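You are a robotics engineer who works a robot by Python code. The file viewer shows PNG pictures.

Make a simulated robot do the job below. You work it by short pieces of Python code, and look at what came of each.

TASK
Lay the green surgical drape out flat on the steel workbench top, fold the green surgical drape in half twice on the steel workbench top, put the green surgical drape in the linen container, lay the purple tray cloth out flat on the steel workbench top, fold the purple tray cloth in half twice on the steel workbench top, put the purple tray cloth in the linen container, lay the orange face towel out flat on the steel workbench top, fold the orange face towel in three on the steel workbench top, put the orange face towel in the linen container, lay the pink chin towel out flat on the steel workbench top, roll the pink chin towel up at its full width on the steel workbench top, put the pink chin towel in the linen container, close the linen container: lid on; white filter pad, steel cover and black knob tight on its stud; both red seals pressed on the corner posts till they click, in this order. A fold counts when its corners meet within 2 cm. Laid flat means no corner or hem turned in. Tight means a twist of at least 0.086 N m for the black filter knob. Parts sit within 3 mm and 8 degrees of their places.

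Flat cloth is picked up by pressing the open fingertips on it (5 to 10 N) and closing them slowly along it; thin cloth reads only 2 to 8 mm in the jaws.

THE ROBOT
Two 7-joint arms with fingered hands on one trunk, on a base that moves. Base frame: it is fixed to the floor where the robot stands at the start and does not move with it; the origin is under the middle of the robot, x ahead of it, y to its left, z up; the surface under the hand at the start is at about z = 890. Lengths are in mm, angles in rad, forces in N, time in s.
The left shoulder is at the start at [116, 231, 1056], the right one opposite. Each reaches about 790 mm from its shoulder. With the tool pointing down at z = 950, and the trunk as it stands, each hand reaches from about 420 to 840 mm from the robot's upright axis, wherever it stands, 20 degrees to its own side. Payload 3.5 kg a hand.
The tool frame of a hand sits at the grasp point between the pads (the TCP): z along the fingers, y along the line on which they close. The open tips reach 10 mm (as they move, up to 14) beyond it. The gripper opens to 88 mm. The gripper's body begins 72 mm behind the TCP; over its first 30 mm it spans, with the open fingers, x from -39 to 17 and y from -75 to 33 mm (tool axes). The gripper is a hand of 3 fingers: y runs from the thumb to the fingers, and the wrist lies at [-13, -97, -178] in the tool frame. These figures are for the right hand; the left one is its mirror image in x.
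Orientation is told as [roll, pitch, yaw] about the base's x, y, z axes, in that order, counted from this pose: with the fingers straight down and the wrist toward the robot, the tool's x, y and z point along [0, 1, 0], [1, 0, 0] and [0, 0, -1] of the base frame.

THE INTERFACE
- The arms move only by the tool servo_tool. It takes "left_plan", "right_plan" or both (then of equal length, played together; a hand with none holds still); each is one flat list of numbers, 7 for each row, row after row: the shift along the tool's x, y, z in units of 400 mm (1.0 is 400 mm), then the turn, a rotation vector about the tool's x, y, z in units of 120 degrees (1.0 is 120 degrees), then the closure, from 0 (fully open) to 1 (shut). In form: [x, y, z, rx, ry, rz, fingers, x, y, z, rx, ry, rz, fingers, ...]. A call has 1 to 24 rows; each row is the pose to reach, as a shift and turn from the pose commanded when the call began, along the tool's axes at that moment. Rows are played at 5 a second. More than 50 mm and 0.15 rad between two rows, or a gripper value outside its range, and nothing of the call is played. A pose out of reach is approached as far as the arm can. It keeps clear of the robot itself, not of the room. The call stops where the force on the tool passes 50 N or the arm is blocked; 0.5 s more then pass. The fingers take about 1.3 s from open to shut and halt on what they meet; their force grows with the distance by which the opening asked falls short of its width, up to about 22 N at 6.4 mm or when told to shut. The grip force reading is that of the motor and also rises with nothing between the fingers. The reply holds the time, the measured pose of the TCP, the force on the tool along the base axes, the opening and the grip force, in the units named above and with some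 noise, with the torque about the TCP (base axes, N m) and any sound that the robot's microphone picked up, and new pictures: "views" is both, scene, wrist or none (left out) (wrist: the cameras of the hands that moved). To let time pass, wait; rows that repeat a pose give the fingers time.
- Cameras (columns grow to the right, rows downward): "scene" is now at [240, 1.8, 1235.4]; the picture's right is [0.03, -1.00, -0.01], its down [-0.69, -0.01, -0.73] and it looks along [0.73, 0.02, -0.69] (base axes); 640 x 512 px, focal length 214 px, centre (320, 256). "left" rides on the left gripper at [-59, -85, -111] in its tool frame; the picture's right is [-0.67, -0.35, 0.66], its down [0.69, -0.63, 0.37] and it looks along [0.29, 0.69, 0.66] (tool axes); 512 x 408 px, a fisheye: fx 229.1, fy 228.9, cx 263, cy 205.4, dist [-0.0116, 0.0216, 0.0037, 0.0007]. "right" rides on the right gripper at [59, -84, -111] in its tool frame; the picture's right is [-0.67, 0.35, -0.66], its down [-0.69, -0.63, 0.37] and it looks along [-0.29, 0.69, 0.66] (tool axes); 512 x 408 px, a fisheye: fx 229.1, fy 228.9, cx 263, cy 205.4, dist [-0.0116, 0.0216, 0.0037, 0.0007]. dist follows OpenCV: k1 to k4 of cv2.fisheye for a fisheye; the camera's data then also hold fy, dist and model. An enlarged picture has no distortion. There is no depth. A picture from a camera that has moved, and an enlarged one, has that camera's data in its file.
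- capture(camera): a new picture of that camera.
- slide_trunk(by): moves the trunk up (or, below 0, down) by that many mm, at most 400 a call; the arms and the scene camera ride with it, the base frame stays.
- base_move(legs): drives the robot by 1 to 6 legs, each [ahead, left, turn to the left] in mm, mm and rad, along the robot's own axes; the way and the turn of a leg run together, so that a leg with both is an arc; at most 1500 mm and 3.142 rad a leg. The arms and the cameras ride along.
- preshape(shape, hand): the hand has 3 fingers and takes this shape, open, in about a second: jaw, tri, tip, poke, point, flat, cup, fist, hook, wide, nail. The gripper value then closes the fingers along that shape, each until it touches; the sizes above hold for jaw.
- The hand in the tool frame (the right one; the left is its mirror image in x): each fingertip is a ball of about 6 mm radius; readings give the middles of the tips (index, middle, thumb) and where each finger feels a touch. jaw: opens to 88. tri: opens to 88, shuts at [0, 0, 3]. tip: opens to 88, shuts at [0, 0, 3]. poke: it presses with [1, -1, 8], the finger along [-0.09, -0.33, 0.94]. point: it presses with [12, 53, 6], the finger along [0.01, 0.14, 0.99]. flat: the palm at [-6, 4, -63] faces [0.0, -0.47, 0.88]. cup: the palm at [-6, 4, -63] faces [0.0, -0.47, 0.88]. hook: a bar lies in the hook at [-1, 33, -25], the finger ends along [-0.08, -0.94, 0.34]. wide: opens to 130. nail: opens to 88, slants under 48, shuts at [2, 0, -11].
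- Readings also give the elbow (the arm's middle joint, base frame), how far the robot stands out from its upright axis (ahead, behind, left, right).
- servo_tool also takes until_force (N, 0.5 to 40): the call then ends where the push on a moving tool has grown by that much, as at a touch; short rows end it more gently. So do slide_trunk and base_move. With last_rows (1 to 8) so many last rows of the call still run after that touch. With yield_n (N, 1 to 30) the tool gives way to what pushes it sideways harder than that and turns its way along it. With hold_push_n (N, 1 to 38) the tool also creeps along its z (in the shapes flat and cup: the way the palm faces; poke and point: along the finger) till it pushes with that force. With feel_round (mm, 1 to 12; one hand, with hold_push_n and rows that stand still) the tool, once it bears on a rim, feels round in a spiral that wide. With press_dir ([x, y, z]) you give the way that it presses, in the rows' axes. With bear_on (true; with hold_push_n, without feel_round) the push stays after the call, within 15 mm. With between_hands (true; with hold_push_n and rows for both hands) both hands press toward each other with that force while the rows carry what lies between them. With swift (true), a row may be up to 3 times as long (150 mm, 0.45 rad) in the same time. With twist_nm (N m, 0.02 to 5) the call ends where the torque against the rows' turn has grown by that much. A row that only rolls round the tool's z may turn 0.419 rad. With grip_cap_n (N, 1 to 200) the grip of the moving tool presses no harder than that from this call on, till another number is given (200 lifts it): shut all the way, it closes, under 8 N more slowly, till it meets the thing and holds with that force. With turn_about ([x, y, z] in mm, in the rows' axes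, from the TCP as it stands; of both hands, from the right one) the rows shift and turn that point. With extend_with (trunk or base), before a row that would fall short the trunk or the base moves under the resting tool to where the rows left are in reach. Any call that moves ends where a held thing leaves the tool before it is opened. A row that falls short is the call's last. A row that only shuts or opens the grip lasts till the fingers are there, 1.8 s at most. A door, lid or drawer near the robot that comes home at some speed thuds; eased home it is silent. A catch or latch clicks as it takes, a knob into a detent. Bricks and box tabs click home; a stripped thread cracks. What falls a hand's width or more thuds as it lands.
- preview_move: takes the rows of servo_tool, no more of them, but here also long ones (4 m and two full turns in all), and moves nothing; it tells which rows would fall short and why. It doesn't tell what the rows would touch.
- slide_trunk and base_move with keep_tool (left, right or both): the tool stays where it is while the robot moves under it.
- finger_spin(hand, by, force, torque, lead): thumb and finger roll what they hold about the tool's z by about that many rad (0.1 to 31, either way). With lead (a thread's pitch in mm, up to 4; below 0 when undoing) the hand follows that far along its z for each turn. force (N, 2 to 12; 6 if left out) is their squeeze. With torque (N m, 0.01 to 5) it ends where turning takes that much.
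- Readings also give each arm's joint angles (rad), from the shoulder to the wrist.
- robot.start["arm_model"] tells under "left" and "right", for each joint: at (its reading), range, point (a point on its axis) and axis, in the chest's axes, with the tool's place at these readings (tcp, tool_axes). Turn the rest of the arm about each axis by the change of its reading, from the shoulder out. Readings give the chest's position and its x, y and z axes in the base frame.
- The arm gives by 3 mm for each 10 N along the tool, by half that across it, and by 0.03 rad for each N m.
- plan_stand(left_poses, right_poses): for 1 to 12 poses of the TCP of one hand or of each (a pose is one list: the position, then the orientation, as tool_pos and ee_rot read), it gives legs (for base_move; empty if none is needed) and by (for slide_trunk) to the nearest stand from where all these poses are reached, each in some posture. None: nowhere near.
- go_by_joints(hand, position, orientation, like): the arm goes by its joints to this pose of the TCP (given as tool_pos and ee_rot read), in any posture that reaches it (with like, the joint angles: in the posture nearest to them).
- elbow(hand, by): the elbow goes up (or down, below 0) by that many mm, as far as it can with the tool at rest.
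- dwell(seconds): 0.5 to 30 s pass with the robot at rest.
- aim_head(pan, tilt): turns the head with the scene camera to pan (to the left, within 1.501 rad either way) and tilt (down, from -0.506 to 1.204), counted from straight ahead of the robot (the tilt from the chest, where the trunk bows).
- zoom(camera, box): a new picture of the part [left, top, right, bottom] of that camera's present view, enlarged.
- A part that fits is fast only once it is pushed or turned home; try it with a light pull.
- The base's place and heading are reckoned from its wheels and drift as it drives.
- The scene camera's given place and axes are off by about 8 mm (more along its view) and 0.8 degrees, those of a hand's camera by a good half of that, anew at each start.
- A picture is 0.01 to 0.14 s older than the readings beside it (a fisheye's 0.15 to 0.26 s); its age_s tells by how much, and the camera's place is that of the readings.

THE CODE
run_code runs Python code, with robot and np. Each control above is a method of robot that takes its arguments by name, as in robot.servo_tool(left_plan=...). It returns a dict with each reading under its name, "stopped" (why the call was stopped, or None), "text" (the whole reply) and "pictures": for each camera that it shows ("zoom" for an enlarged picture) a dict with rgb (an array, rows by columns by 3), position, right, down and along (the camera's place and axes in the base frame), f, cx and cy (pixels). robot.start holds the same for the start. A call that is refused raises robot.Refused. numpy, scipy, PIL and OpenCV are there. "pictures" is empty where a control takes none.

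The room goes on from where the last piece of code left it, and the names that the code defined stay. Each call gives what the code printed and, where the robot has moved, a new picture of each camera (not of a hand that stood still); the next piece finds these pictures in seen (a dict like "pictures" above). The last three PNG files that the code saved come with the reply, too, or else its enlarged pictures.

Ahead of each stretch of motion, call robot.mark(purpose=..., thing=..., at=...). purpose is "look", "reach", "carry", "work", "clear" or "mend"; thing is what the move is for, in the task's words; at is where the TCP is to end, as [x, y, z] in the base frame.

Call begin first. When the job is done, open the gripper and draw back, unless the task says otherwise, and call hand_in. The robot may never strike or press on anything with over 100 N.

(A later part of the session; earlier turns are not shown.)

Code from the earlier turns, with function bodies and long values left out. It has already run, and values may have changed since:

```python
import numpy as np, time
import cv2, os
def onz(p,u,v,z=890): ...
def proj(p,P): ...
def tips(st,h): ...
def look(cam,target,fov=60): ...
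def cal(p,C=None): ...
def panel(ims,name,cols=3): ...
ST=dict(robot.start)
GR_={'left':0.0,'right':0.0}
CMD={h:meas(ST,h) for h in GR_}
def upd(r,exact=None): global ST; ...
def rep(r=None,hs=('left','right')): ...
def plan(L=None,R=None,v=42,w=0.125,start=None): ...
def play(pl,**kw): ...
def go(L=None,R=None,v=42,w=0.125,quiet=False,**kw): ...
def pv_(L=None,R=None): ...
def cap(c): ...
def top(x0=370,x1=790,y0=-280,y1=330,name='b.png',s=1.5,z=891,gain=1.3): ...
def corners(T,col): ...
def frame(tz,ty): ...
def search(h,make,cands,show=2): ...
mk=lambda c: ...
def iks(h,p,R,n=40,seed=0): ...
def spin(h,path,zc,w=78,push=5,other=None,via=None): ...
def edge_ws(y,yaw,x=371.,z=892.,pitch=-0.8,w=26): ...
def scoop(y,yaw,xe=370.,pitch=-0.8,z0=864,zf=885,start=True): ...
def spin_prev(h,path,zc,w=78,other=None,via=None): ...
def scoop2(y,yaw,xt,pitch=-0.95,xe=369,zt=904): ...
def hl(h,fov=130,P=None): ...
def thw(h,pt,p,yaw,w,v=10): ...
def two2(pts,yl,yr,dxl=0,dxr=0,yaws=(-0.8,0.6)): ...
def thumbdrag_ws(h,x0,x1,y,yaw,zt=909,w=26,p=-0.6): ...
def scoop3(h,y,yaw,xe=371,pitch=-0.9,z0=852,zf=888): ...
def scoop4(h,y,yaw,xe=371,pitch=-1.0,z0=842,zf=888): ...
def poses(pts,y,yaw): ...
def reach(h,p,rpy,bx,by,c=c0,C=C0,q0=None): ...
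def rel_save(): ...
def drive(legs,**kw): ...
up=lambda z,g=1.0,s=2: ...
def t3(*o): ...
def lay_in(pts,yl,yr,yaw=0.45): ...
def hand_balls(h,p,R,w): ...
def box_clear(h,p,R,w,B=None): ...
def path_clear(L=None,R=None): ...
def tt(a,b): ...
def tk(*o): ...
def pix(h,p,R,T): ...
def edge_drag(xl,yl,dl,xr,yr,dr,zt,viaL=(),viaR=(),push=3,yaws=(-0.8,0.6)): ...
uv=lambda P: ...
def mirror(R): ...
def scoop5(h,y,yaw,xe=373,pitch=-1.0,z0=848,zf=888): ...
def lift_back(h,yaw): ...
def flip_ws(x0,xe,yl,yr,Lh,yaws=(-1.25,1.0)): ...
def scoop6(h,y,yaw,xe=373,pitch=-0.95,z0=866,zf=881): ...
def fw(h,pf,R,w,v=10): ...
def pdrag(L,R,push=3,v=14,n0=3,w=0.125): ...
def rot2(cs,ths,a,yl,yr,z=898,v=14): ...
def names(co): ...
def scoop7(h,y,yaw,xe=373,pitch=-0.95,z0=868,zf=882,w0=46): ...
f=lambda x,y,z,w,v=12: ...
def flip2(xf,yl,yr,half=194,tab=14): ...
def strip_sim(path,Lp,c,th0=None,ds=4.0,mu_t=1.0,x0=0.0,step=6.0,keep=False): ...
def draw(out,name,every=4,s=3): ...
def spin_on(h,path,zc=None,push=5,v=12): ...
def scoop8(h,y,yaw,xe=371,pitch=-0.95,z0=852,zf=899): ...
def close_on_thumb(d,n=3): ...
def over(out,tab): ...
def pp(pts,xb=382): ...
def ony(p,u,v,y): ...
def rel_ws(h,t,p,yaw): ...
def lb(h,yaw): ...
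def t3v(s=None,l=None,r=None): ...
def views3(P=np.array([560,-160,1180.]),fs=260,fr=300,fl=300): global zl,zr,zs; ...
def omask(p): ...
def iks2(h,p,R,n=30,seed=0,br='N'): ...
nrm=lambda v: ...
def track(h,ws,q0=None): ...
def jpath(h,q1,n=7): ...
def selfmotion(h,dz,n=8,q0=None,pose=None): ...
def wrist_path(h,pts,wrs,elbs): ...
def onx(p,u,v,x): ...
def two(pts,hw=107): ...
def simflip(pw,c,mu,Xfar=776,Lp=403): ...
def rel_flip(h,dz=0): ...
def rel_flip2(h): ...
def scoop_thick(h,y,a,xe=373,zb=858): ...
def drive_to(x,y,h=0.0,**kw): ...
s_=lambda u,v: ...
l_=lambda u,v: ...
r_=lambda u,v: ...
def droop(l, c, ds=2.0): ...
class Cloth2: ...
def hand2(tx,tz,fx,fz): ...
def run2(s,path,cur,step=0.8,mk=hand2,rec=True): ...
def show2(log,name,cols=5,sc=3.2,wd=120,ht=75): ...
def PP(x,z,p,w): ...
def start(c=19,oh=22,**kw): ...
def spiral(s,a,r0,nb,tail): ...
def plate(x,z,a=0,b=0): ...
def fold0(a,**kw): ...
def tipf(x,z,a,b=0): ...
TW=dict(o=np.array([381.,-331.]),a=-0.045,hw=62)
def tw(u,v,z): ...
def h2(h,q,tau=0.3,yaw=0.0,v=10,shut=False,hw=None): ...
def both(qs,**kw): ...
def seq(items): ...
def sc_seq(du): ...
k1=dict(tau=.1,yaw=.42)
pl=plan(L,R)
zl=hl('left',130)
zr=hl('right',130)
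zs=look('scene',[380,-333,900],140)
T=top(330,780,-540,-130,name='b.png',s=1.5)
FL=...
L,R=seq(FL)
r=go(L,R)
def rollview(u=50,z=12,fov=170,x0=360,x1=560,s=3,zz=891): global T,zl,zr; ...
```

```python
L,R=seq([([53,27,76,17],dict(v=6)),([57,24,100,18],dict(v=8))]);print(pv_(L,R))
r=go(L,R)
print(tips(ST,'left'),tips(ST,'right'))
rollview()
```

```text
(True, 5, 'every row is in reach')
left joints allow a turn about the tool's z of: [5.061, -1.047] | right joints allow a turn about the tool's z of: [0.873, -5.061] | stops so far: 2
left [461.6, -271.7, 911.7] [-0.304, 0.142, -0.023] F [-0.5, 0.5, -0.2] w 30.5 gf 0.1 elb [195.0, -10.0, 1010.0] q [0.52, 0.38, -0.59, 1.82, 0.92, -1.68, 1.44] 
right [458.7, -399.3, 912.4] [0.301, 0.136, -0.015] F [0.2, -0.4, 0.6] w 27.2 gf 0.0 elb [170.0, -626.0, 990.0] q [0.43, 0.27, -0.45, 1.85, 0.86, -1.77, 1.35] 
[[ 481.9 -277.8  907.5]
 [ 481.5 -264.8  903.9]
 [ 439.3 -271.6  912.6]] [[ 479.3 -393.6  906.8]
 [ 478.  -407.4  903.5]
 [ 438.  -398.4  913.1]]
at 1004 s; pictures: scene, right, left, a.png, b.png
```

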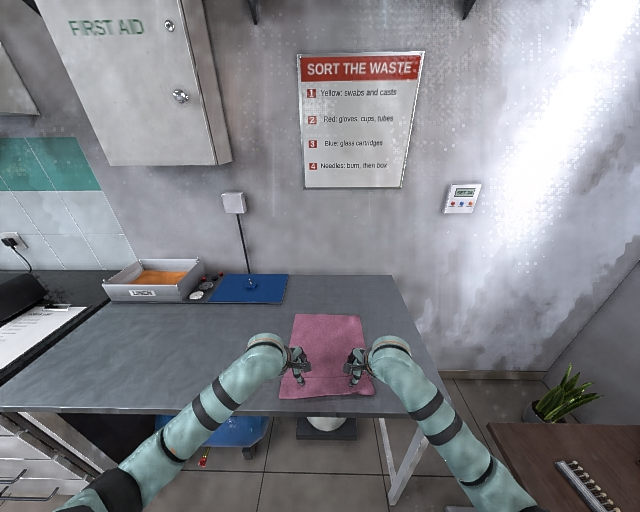

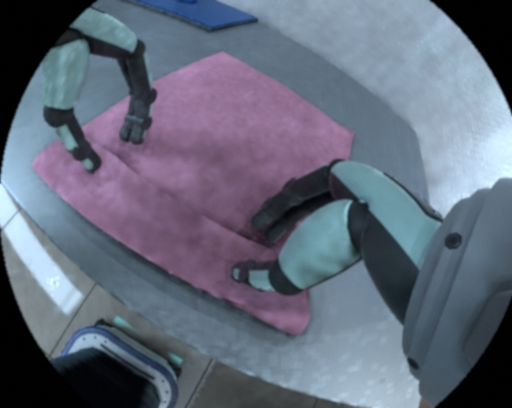

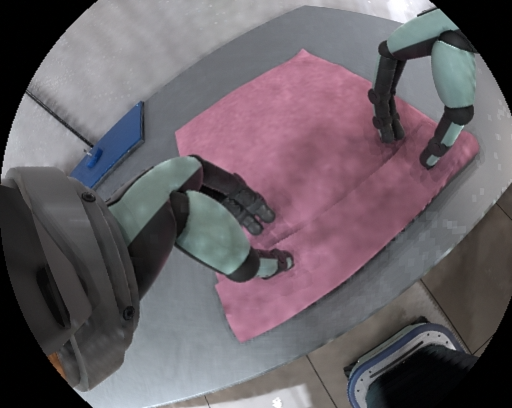

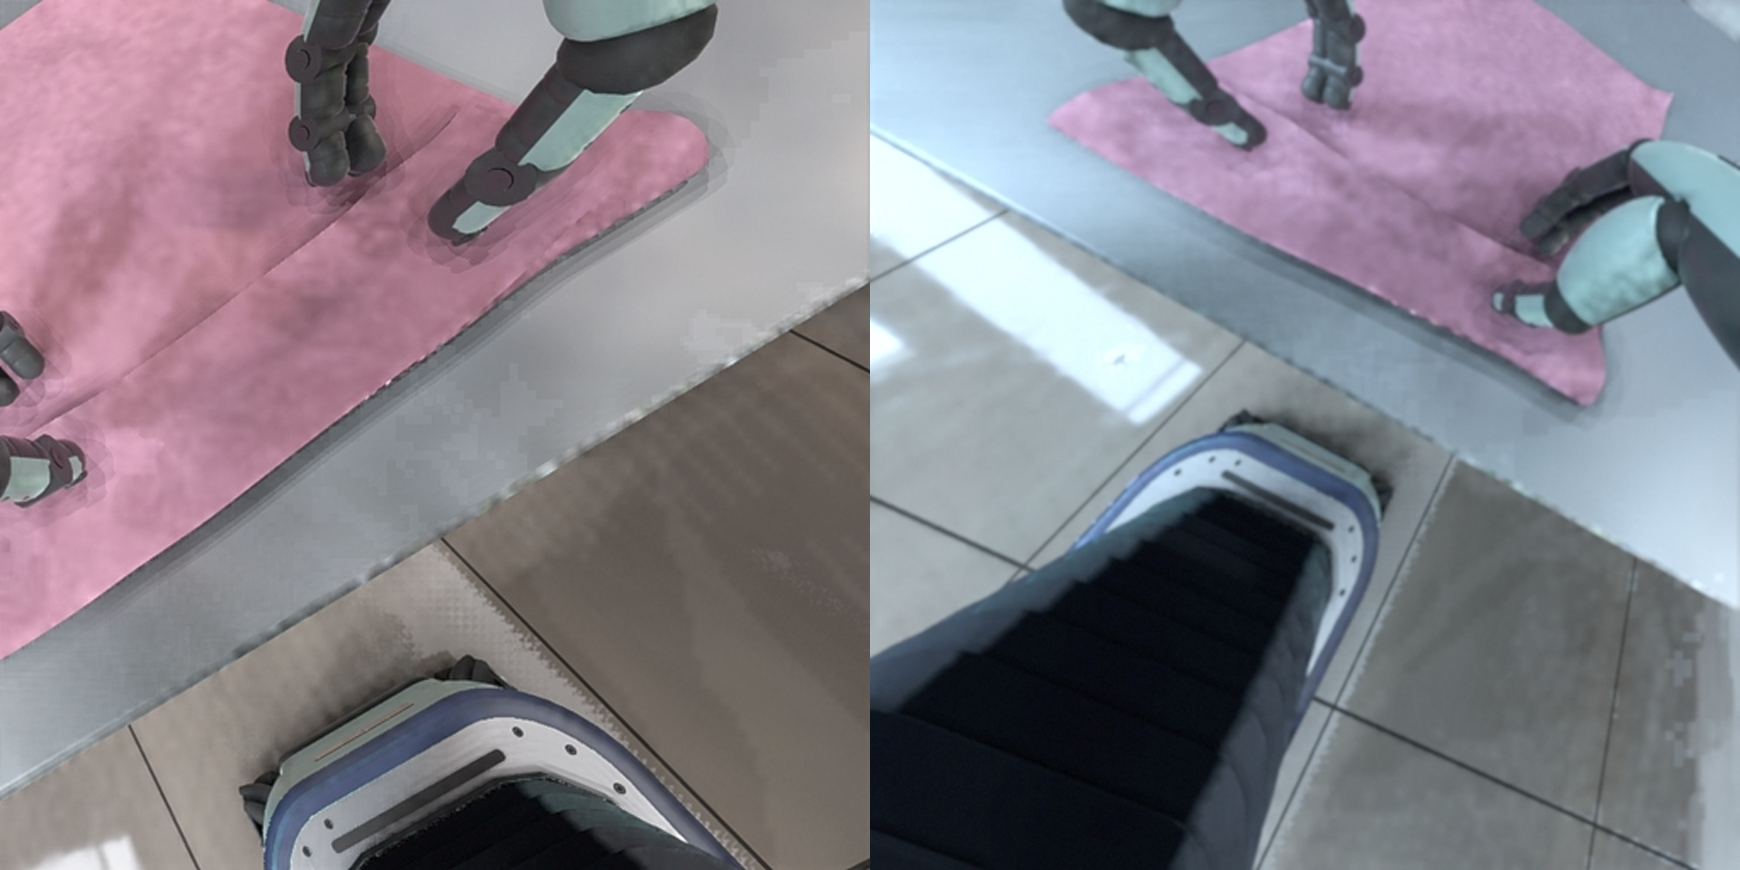

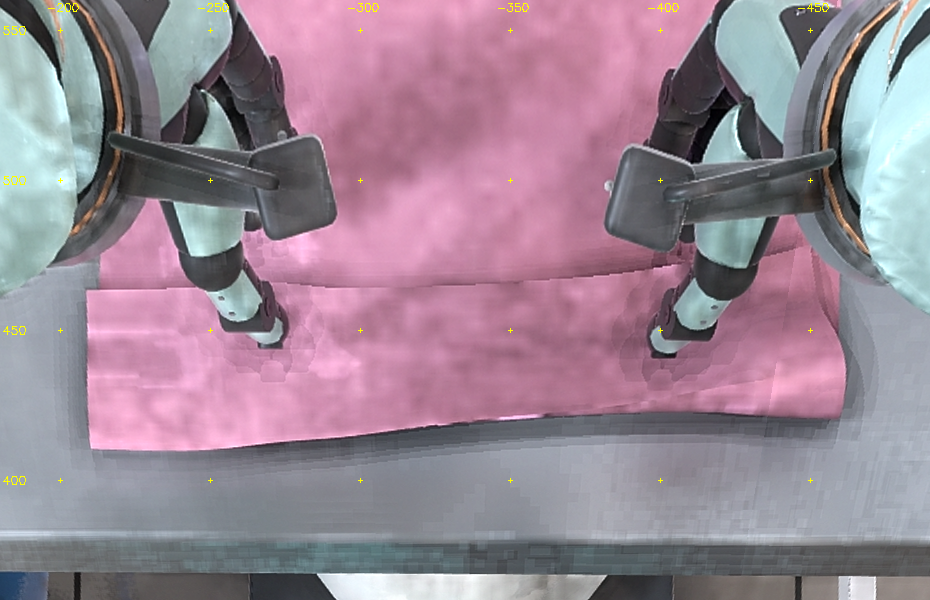

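```python
zl=look('left',[650,-340,892],260);zr=look('right',[650,-340,892],260)
cl,cr=cal(cap('left')),cal(cap('right'))
zs=look('scene',[700,-340,892],130)
panel([up(zl,0.8,1.2),up(zr,0.8,1.2),up(zs,0.8,1.2)],'a.png',3)
z1=look('scene',[440,-215,900],40);z2=look('scene',[445,-455,900],40);z3=look('left',[440,-215,900],110);z4=look('right',[440,-455,900],110)
panel([up(z1,0.8,1.2),up(z2,0.8,1.2),up(z3,0.8,1.2),up(z4,0.8,1.2)],'b.png',2)
print(onz(cl,303,50,891),onz(cl,175,132,891),onz(cr,224,52,891),onz(cr,354,133,893))
```

```text
[ 720.1 -467.   891. ] [ 718.6 -218.8  891. ] [ 713.3 -222.4  891. ] [ 708.7 -461.6  893. ]
at 1004 s; pictures: b.png
```

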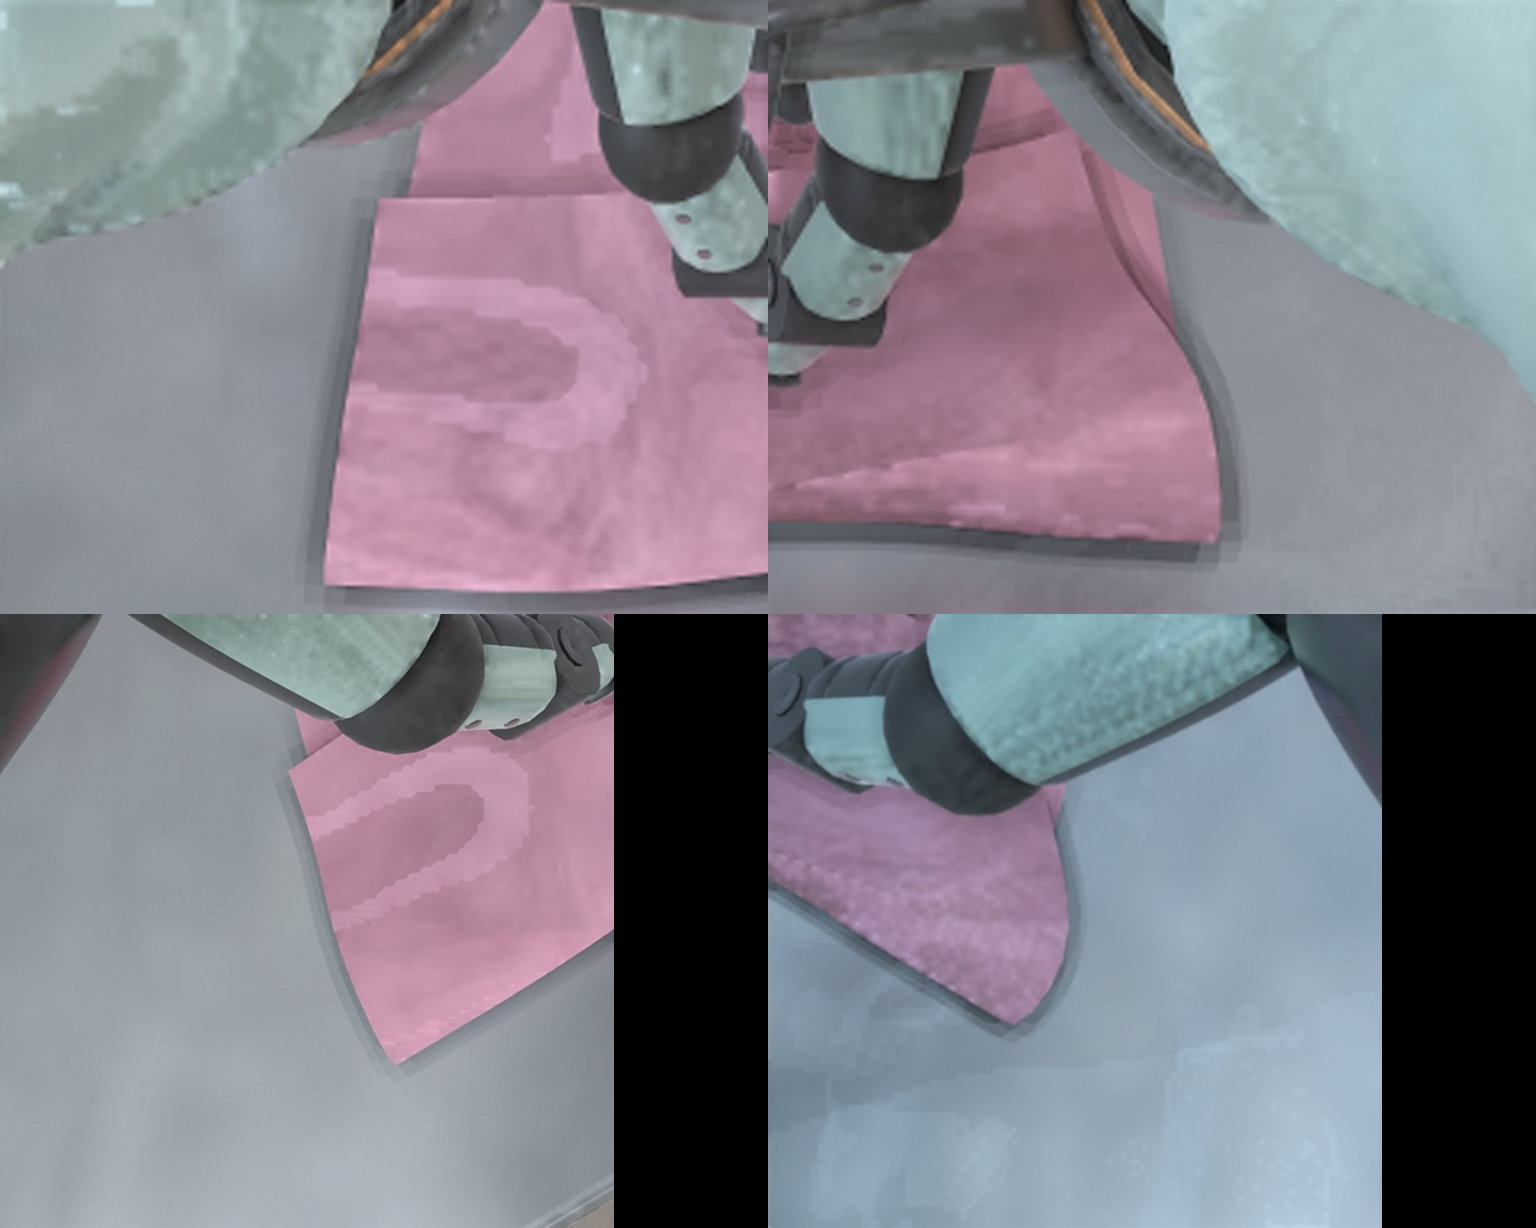

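```python
def endprof(u=55,fov=70,name='a.png',yl=-209,yr=-458,x0=390,x1=510,s=6):
    ims=[]
    for cam,y in(('right',yl),('left',yr)):
        z_=cal(look(cam,[381+u,y,900],fov));xs=np.arange(x0,x1,1/s);zs_=np.arange(945,875,-1/s);Xg,Zg=np.meshgrid(xs,zs_)
        uv=proj(z_,np.stack([Xg.ravel(),np.full(Xg.size,y),Zg.ravel()],1)).reshape(*Xg.shape,2).astype(np.float32)
        im=cv2.remap(np.ascontiguousarray(z_['rgb']),uv[...,0],uv[...,1],cv2.INTER_CUBIC)
        for x in range(int(np.ceil(x0/10)*10),x1,10):
            for zz in(889,899,909,919,929): cv2.circle(im,(int((x-x0)*s),int((945-zz)*s)),2 if zz==889 else 1,(255,255,0),-1)
            if x%20==0: cv2.putText(im,str(x),(int((x-x0)*s)-14,im.shape[0]-8),0,0.5,(255,255,0),1)
        cv2.putText(im,f'{cam} cam y={y}',(5,16),0,0.6,(255,255,0),1);ims.append(im)
    panel(ims,name,2)
endprof(fov=90)
```

```text
at 1004 s; pictures: a.png
```

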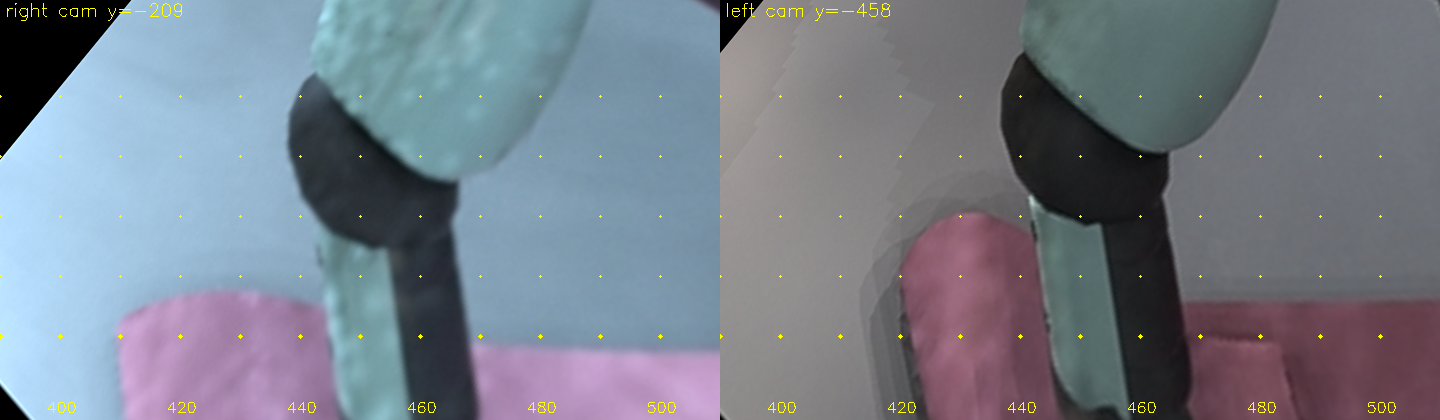

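```python
def fing(h):
    t=tips(ST,h);c,s=np.cos(TW['a']),np.sin(TW['a']);d=t[:,:2]-TW['o'];return np.c_[d@[c,s],d@[-s,c],t[:,2]-889].round(1)
L=[h2('left',q,v=v) for q,v in(([44,32,100,21],12),([21,26,96,19],12),([19,12,94,15],8))]
R=[h2('right',q,v=v) for q,v in(([44,34,104,21],12),([22,28,106,19],12),([20,12,106,15],8))]
print(pv_(L,R))
r=go(L,R,quiet=True)
for h in('left','right'): print(h,fing(h).tolist(),ST[h+'_force'])
r=go([h2('left',[19,7.5,94,10.5],v=1)],[h2('right',[20,7.5,106,10.5],v=1)],until_force=1.2)
for h in('left','right'): print(h,fing(h).tolist(),ST[h+'_force'])
rollview()
```

```text
(True, 6, 'every row is in reach')
left [[92.0, 57.2, 14.0], [92.2, 71.2, 10.2], [17.0, 62.5, 11.9]] [0.5, 0.3, 0.7]
right [[104.3, -59.8, 15.3], [104.3, -73.3, 11.6], [18.1, -65.9, 12.0]] [0.0, -0.4, 0.6]
left joints allow a turn about the tool's z of: [5.061, -0.873] | right joints allow a turn about the tool's z of: [0.698, -5.061] | stops so far: 2 | stopped in row 5 (left hand): the force on the tool changed by as much as was asked; the commanded pose now lies on the row's line, as far along as the tool got
left [438.1, -270.7, 902.3] [-0.301, -0.036, -0.02] F [-0.1, -0.1, 0.8] w 60.9 gf 0.0 elb [156.0, 8.0, 996.0] q [0.38, 0.41, -0.66, 1.96, 0.64, -1.51, 1.43] 
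right [442.1, -398.7, 902.7] [0.299, -0.033, -0.016] F [0.0, 0.2, 0.5] w 75.1 gf 0.0 elb [131.0, -645.0, 977.0] q [0.3, 0.32, -0.54, 1.97, 0.61, -1.56, 1.31] 
left [[92.5, 58.1, 13.2], [92.7, 72.1, 9.4], [17.5, 63.4, 10.9]] [-0.1, -0.1, 0.8]
right [[105.0, -58.1, 12.5], [104.9, -71.6, 8.8], [18.4, -64.0, 9.0]] [0.0, 0.2, 0.5]
at 1007 s; pictures: scene, right, left, a.png, b.png
```

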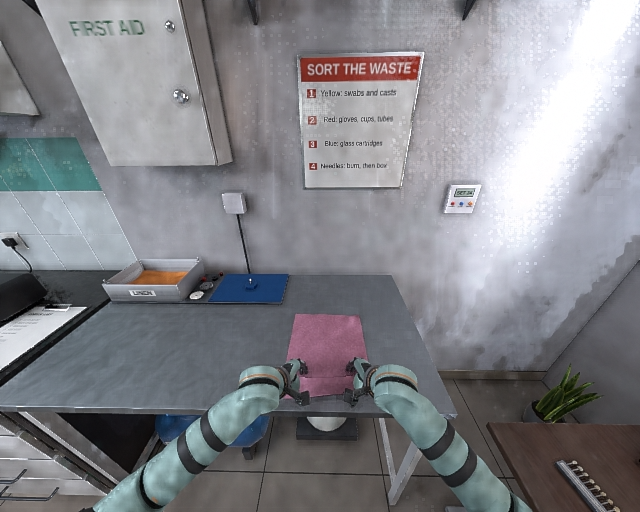

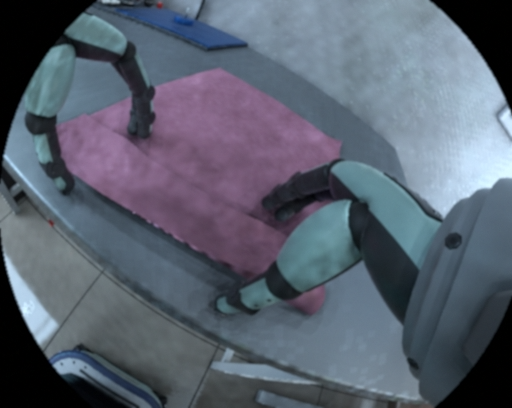

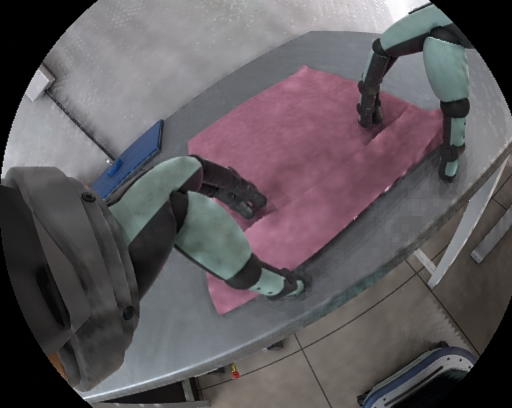

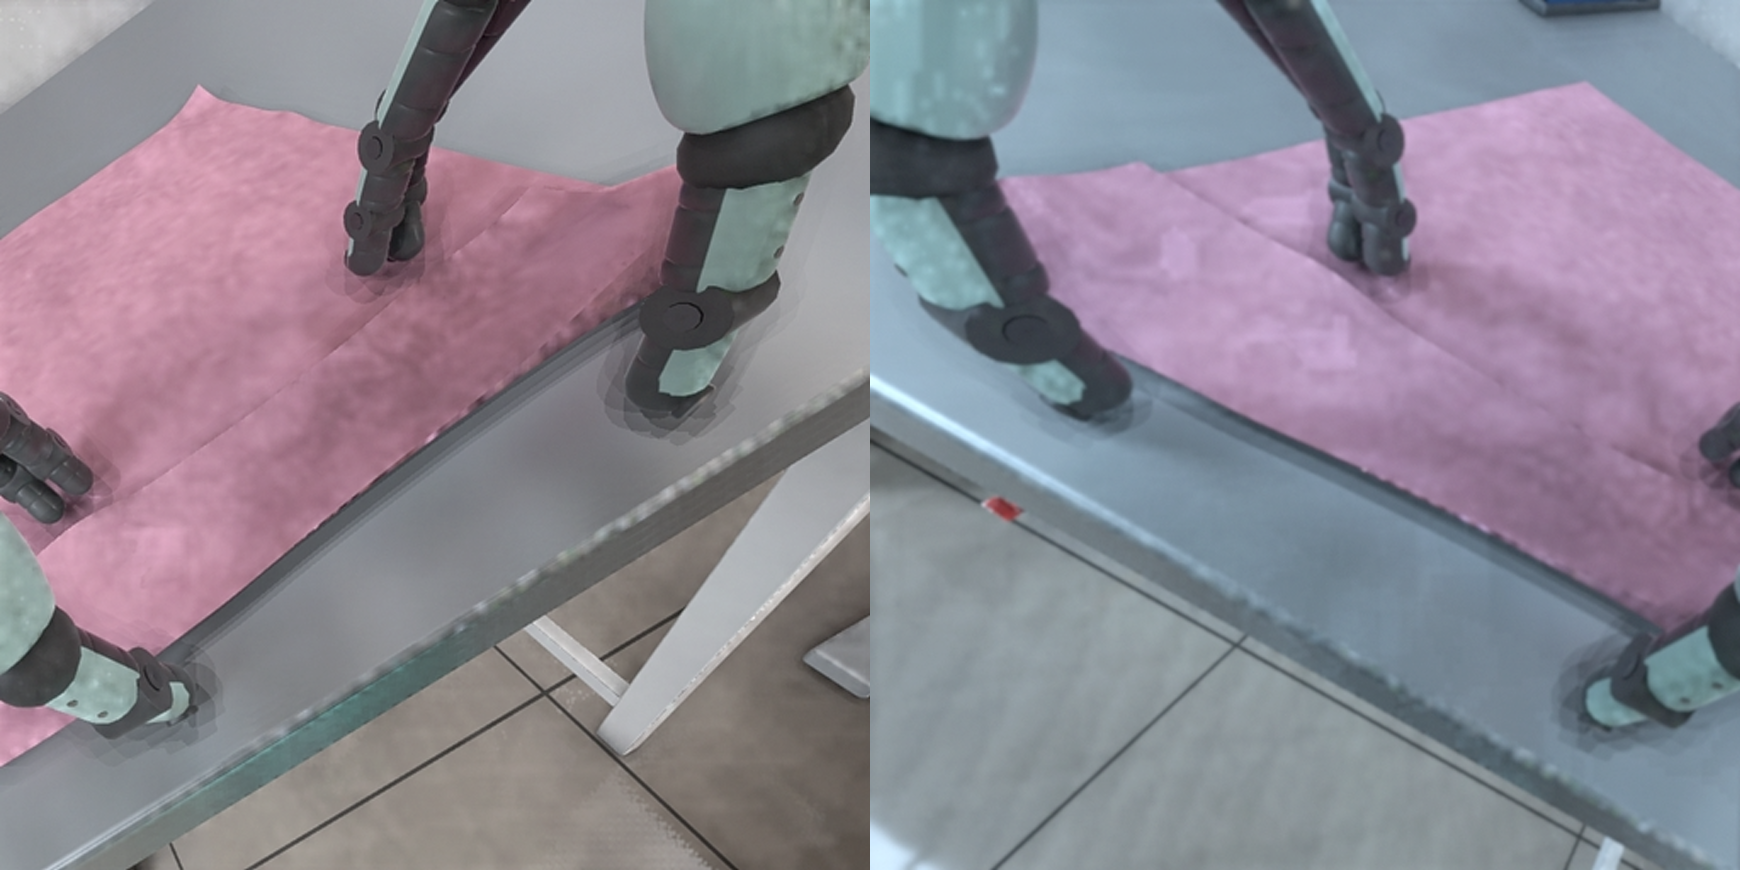

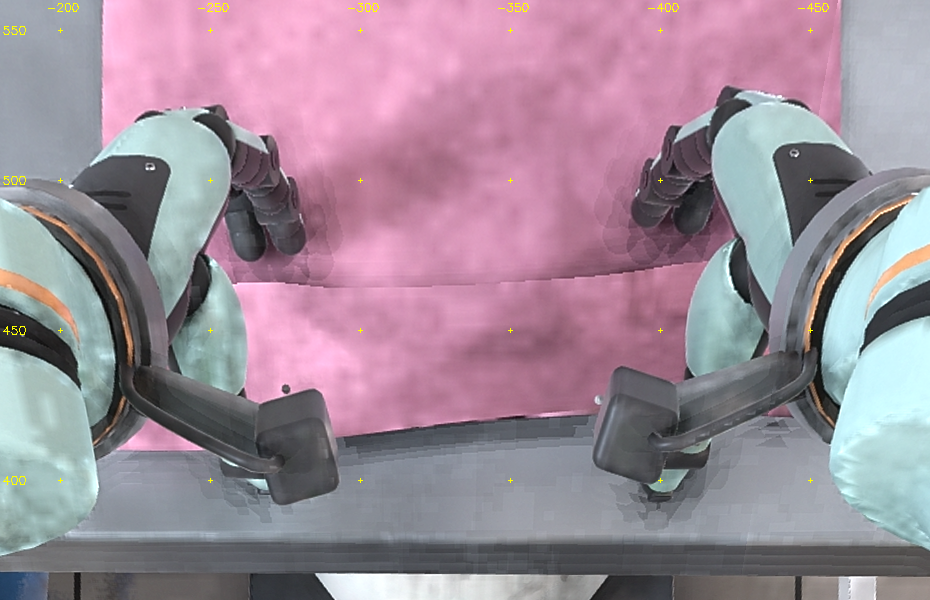

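```python
r=upd(robot.dwell(seconds=0.6));print({k_:v for k_,v in r.items() if 'force' in k_ or 'touch' in k_})
a=look('right',tw(88,70,6),45);b=look('left',tw(100,-70,6),45);c=look('left',tw(88,70,6),50);d=look('right',tw(100,-70,6),50)
panel([up(x,0.7,1.2) for x in(a,b,c,d)],'a.png',2)
```

```text
{'left_force': [0.5, -0.8, 1.3], 'left_mean force': [0.39, -0.05, 0.83], 'left_grasp_force': 0.0, 'right_force': [-0.4, 0.6, 0.5], 'right_mean force': [0.25, -0.21, 0.3], 'right_grasp_force': 0.0}
at 1007 s; pictures: scene, a.png
```

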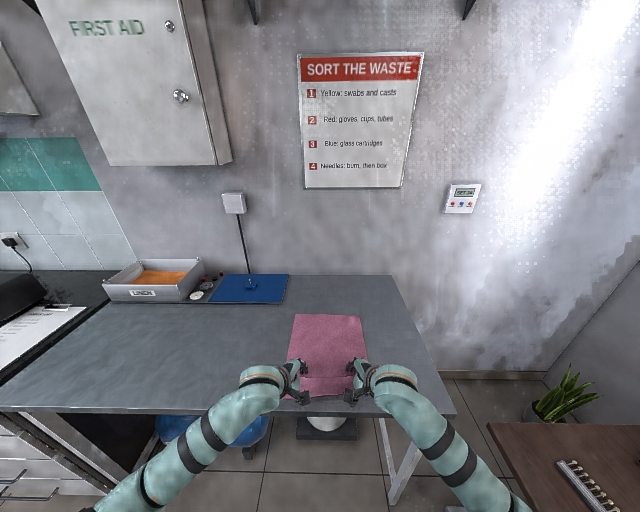

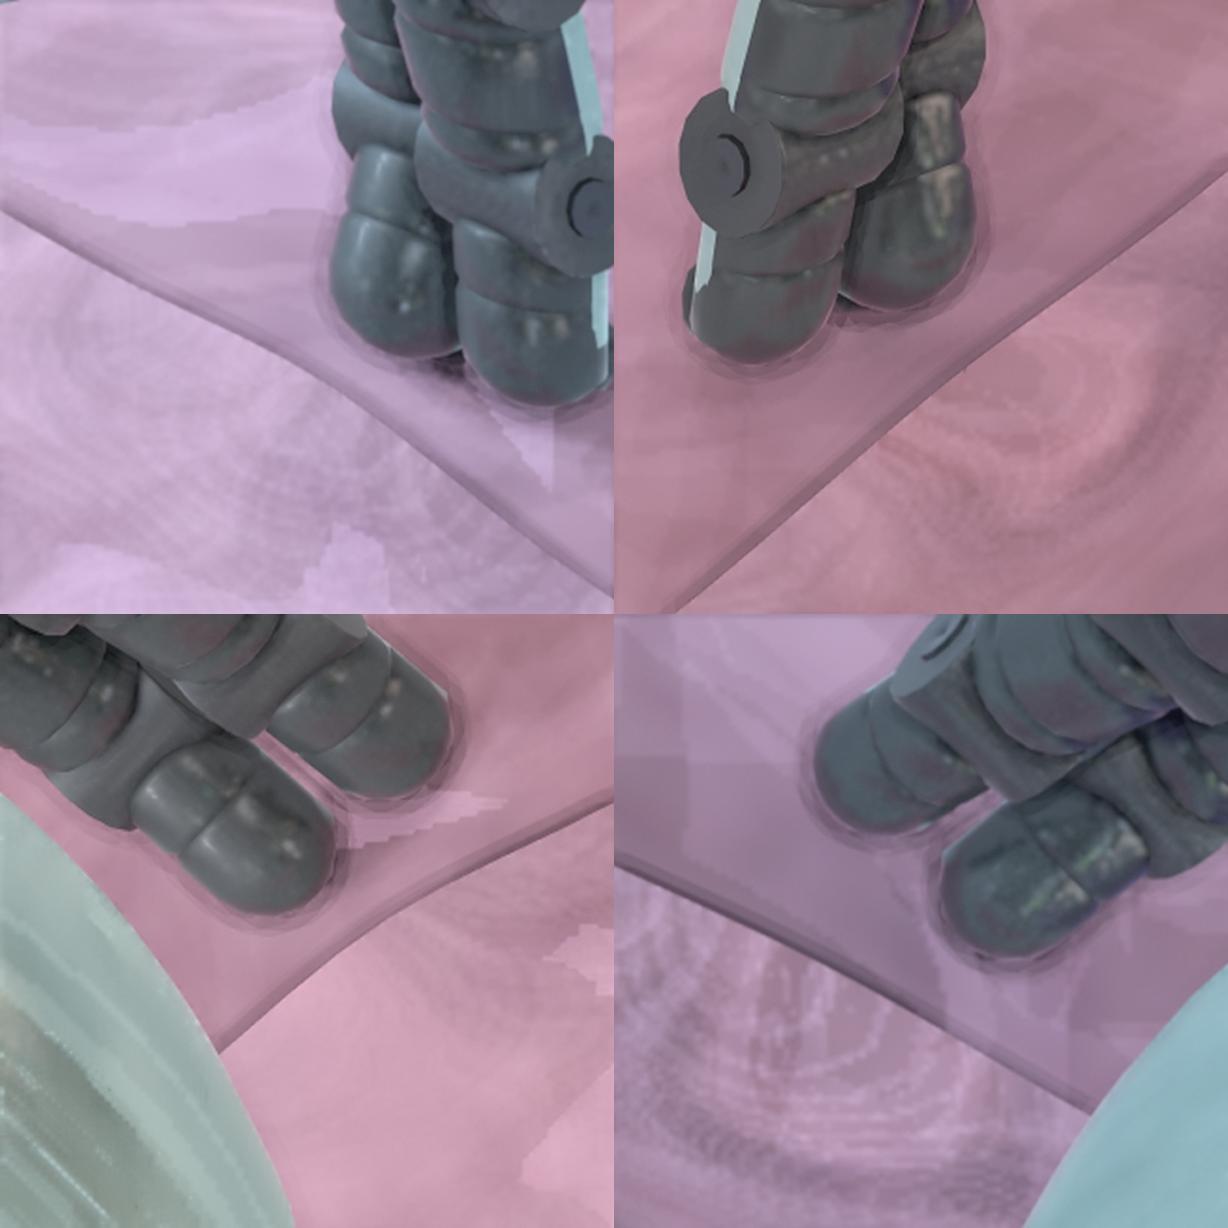

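```python
def h2rel(h,dt,df,v=5):
    """move thumb by dt=(du,dz) and fingers by df from the commanded pose"""
    q=Q2[h]+np.r_[dt,df];Q2[h]=q;return h2(h,q,v=v)
def q_of(h):
    p,Rm=CMD[h];w=88*(1-GR_[h]);c,s=np.cos(TW['a']),np.sin(TW['a']);m=p+Rm@[0,-0.25,2.7];o=[]
    for sg in(-1,1):
        P=m+sg*(w+12.5)/2*Rm[:,1];o+=[(P[:2]-TW['o'])@[c,s],P[2]-889]
    return np.array(o)
Q2={h:q_of(h) for h in('left','right')};print(Q2)
L=[h2rel('left',[1,0.6],[-3,0.8],3),h2rel('left',[3,0],[-10,0],4)];R=[h2rel('right',[1,1.5],[-4,0.6],3),h2rel('right',[3,0],[-17,0],4)]
r=go(L,R,quiet=True)
for h in('left','right'): print(h,fing(h).tolist(),ST[h+'_force'])
rollview()
```

```text
{'left': array([18.5,  9.5, 93.5, 12.1]), 'right': array([ 19.6,   9.7, 105.6,  12.5])}
left [[74.6, 58.9, 12.5], [80.3, 71.6, 8.5], [34.7, 63.7, 10.7]] [0.2, 1.0, -0.2]
right [[81.6, -60.0, 13.9], [85.4, -73.2, 10.6], [25.8, -65.4, 12.6]] [-0.3, -0.6, -0.4]
at 1009 s; pictures: scene, right, left, a.png, b.png
```

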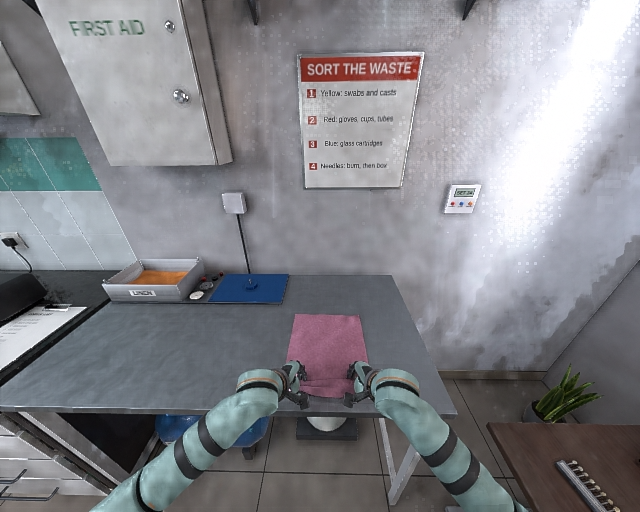

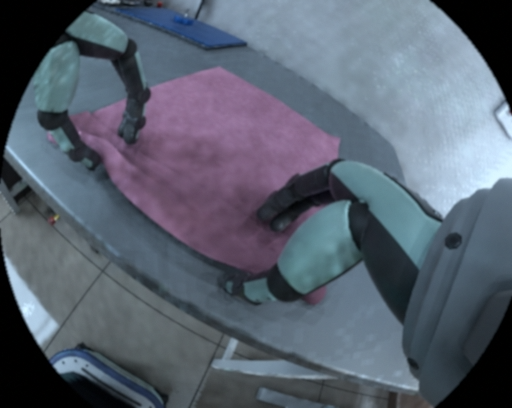

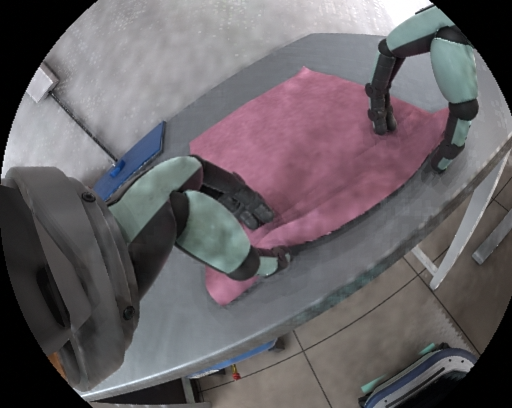

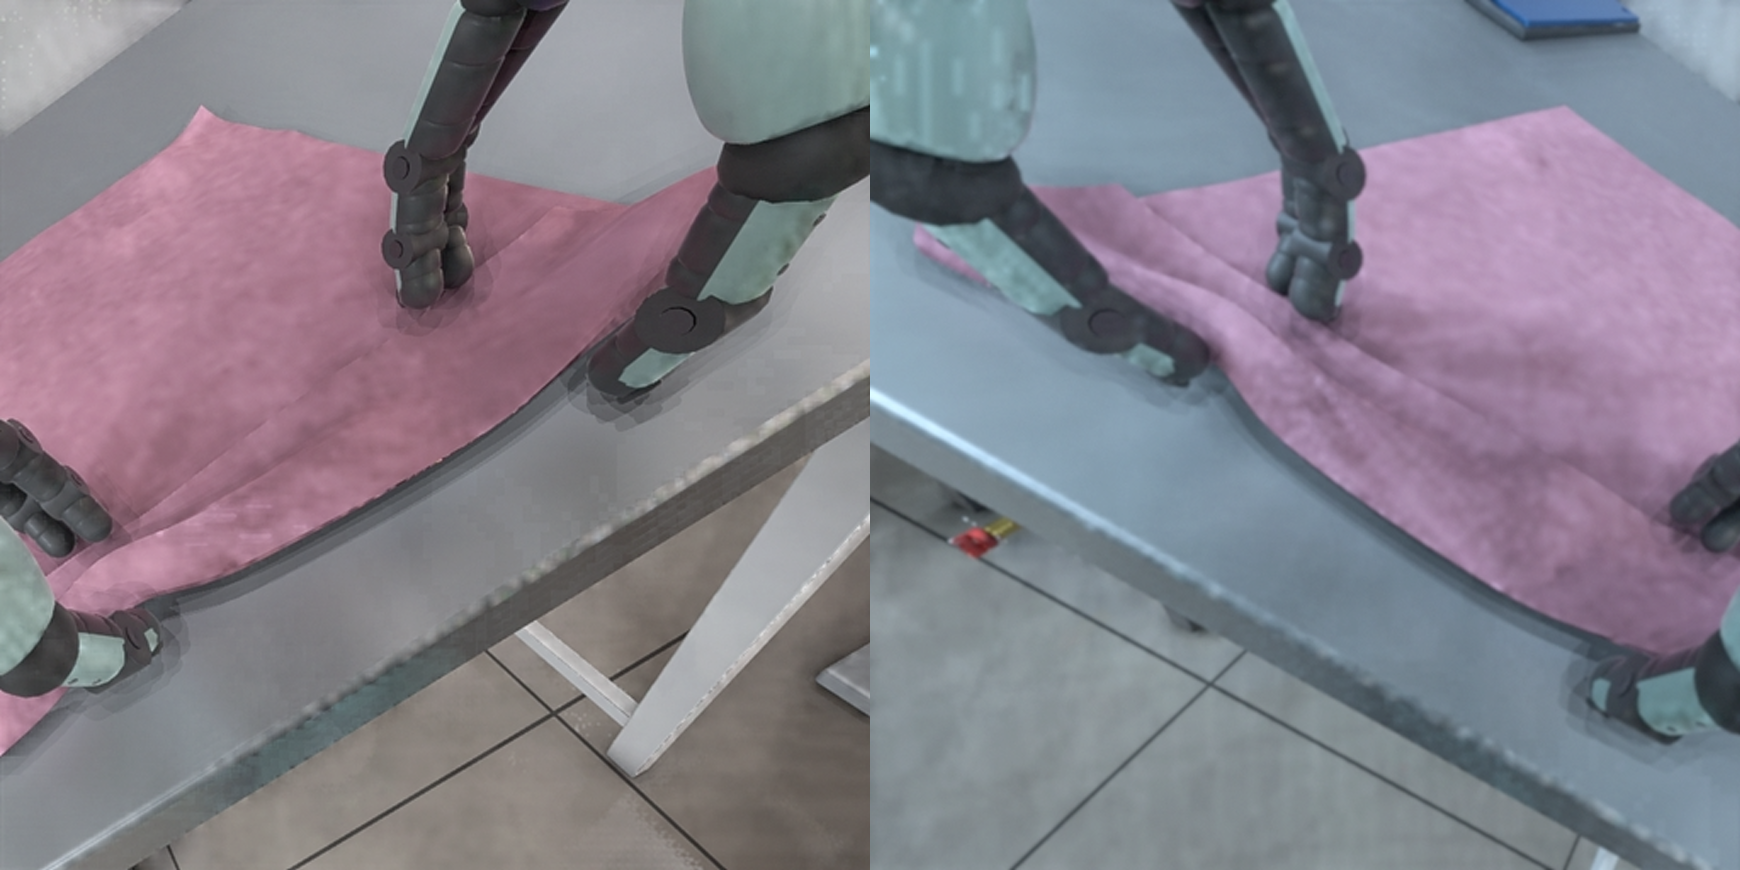

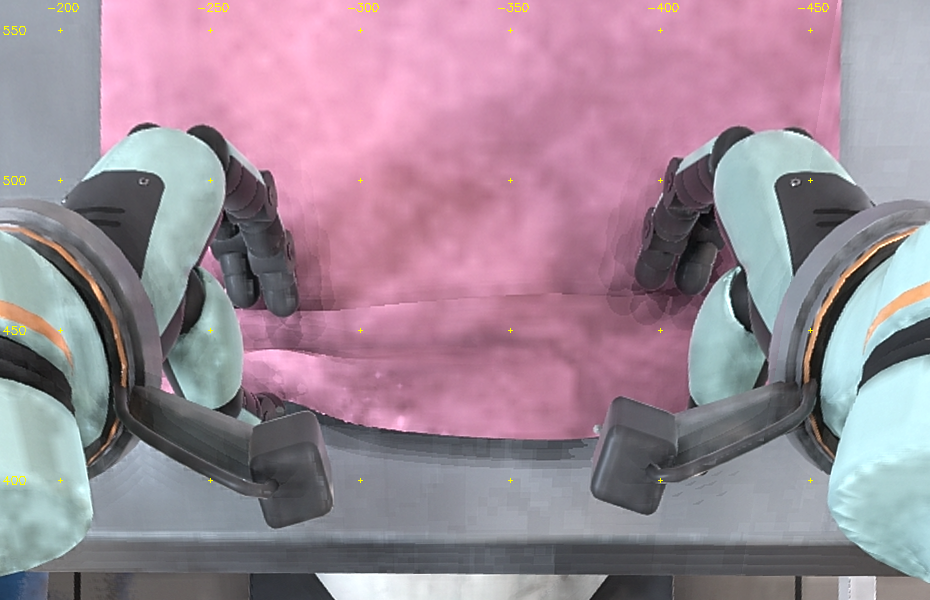

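```python
T=top(380,760,-490,-180,name='b.png',s=2.5);corners(T,'pink')
a=look('right',tw(58,66,8),80);b=look('left',tw(58,-66,8),80);c=look('left',tw(58,66,8),110);d=look('right',tw(58,-66,8),110)
panel([up(x,0.7,1.4) for x in(a,b,c,d)],'a.png',2)
print(ST['left_grip_width'],ST['right_grip_width'],88*(1-GR_['left']),88*(1-GR_['right']),ST['left_fingertips'],ST['right_fingertips'],r['text'][-600:])
```

```text
{'NL': [424.0, -264.0], 'NR': [423.0, -409.0], 'FL': [711.0, -220.0], 'FR': [707.0, -460.0]} area 60788
36.5 46.9 45.58267381494343 48.5341659283001 [[-4.8, 22.0, 3.4], [8.6, 27.5, 3.7], [-0.2, -17.9, 1.7]] [[5.1, 27.6, 4.0], [-8.5, 31.3, 3.4], [-0.1, -28.2, 1.9]] : [[5.1, 27.6, 4.0], [-8.5, 31.3, 3.4], [-0.1, -28.2, 1.9]]
right_joint angles: [0.279, 0.312, -0.539, 2.0, 0.597, -1.576, 1.325]
right_elbow: [125.0, -640.1, 973.8]
left joints allow a turn about the tool's z of: [1.047, -0.873]
right joints allow a turn about the tool's z of: [0.698, -5.236]
trunk travel left (down, up): [-328.0, 127.0]
robot x, y, heading: [-0.5, -331.1, -0.004]
stands out: [489.0, 260.0, 410.0, 382.0]
chest position: [-13.5, -327.8, 1252.9]
chest axes: [[0.9989, -0.0007, -0.0459], [0.0007, 1.0, -0.0001], [0.0459, 0.0, 0.9989]]
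head pan, tilt: [0.024, 0.473]
stops so far: 2
at 1009 s; pictures: b.png, a.png
```

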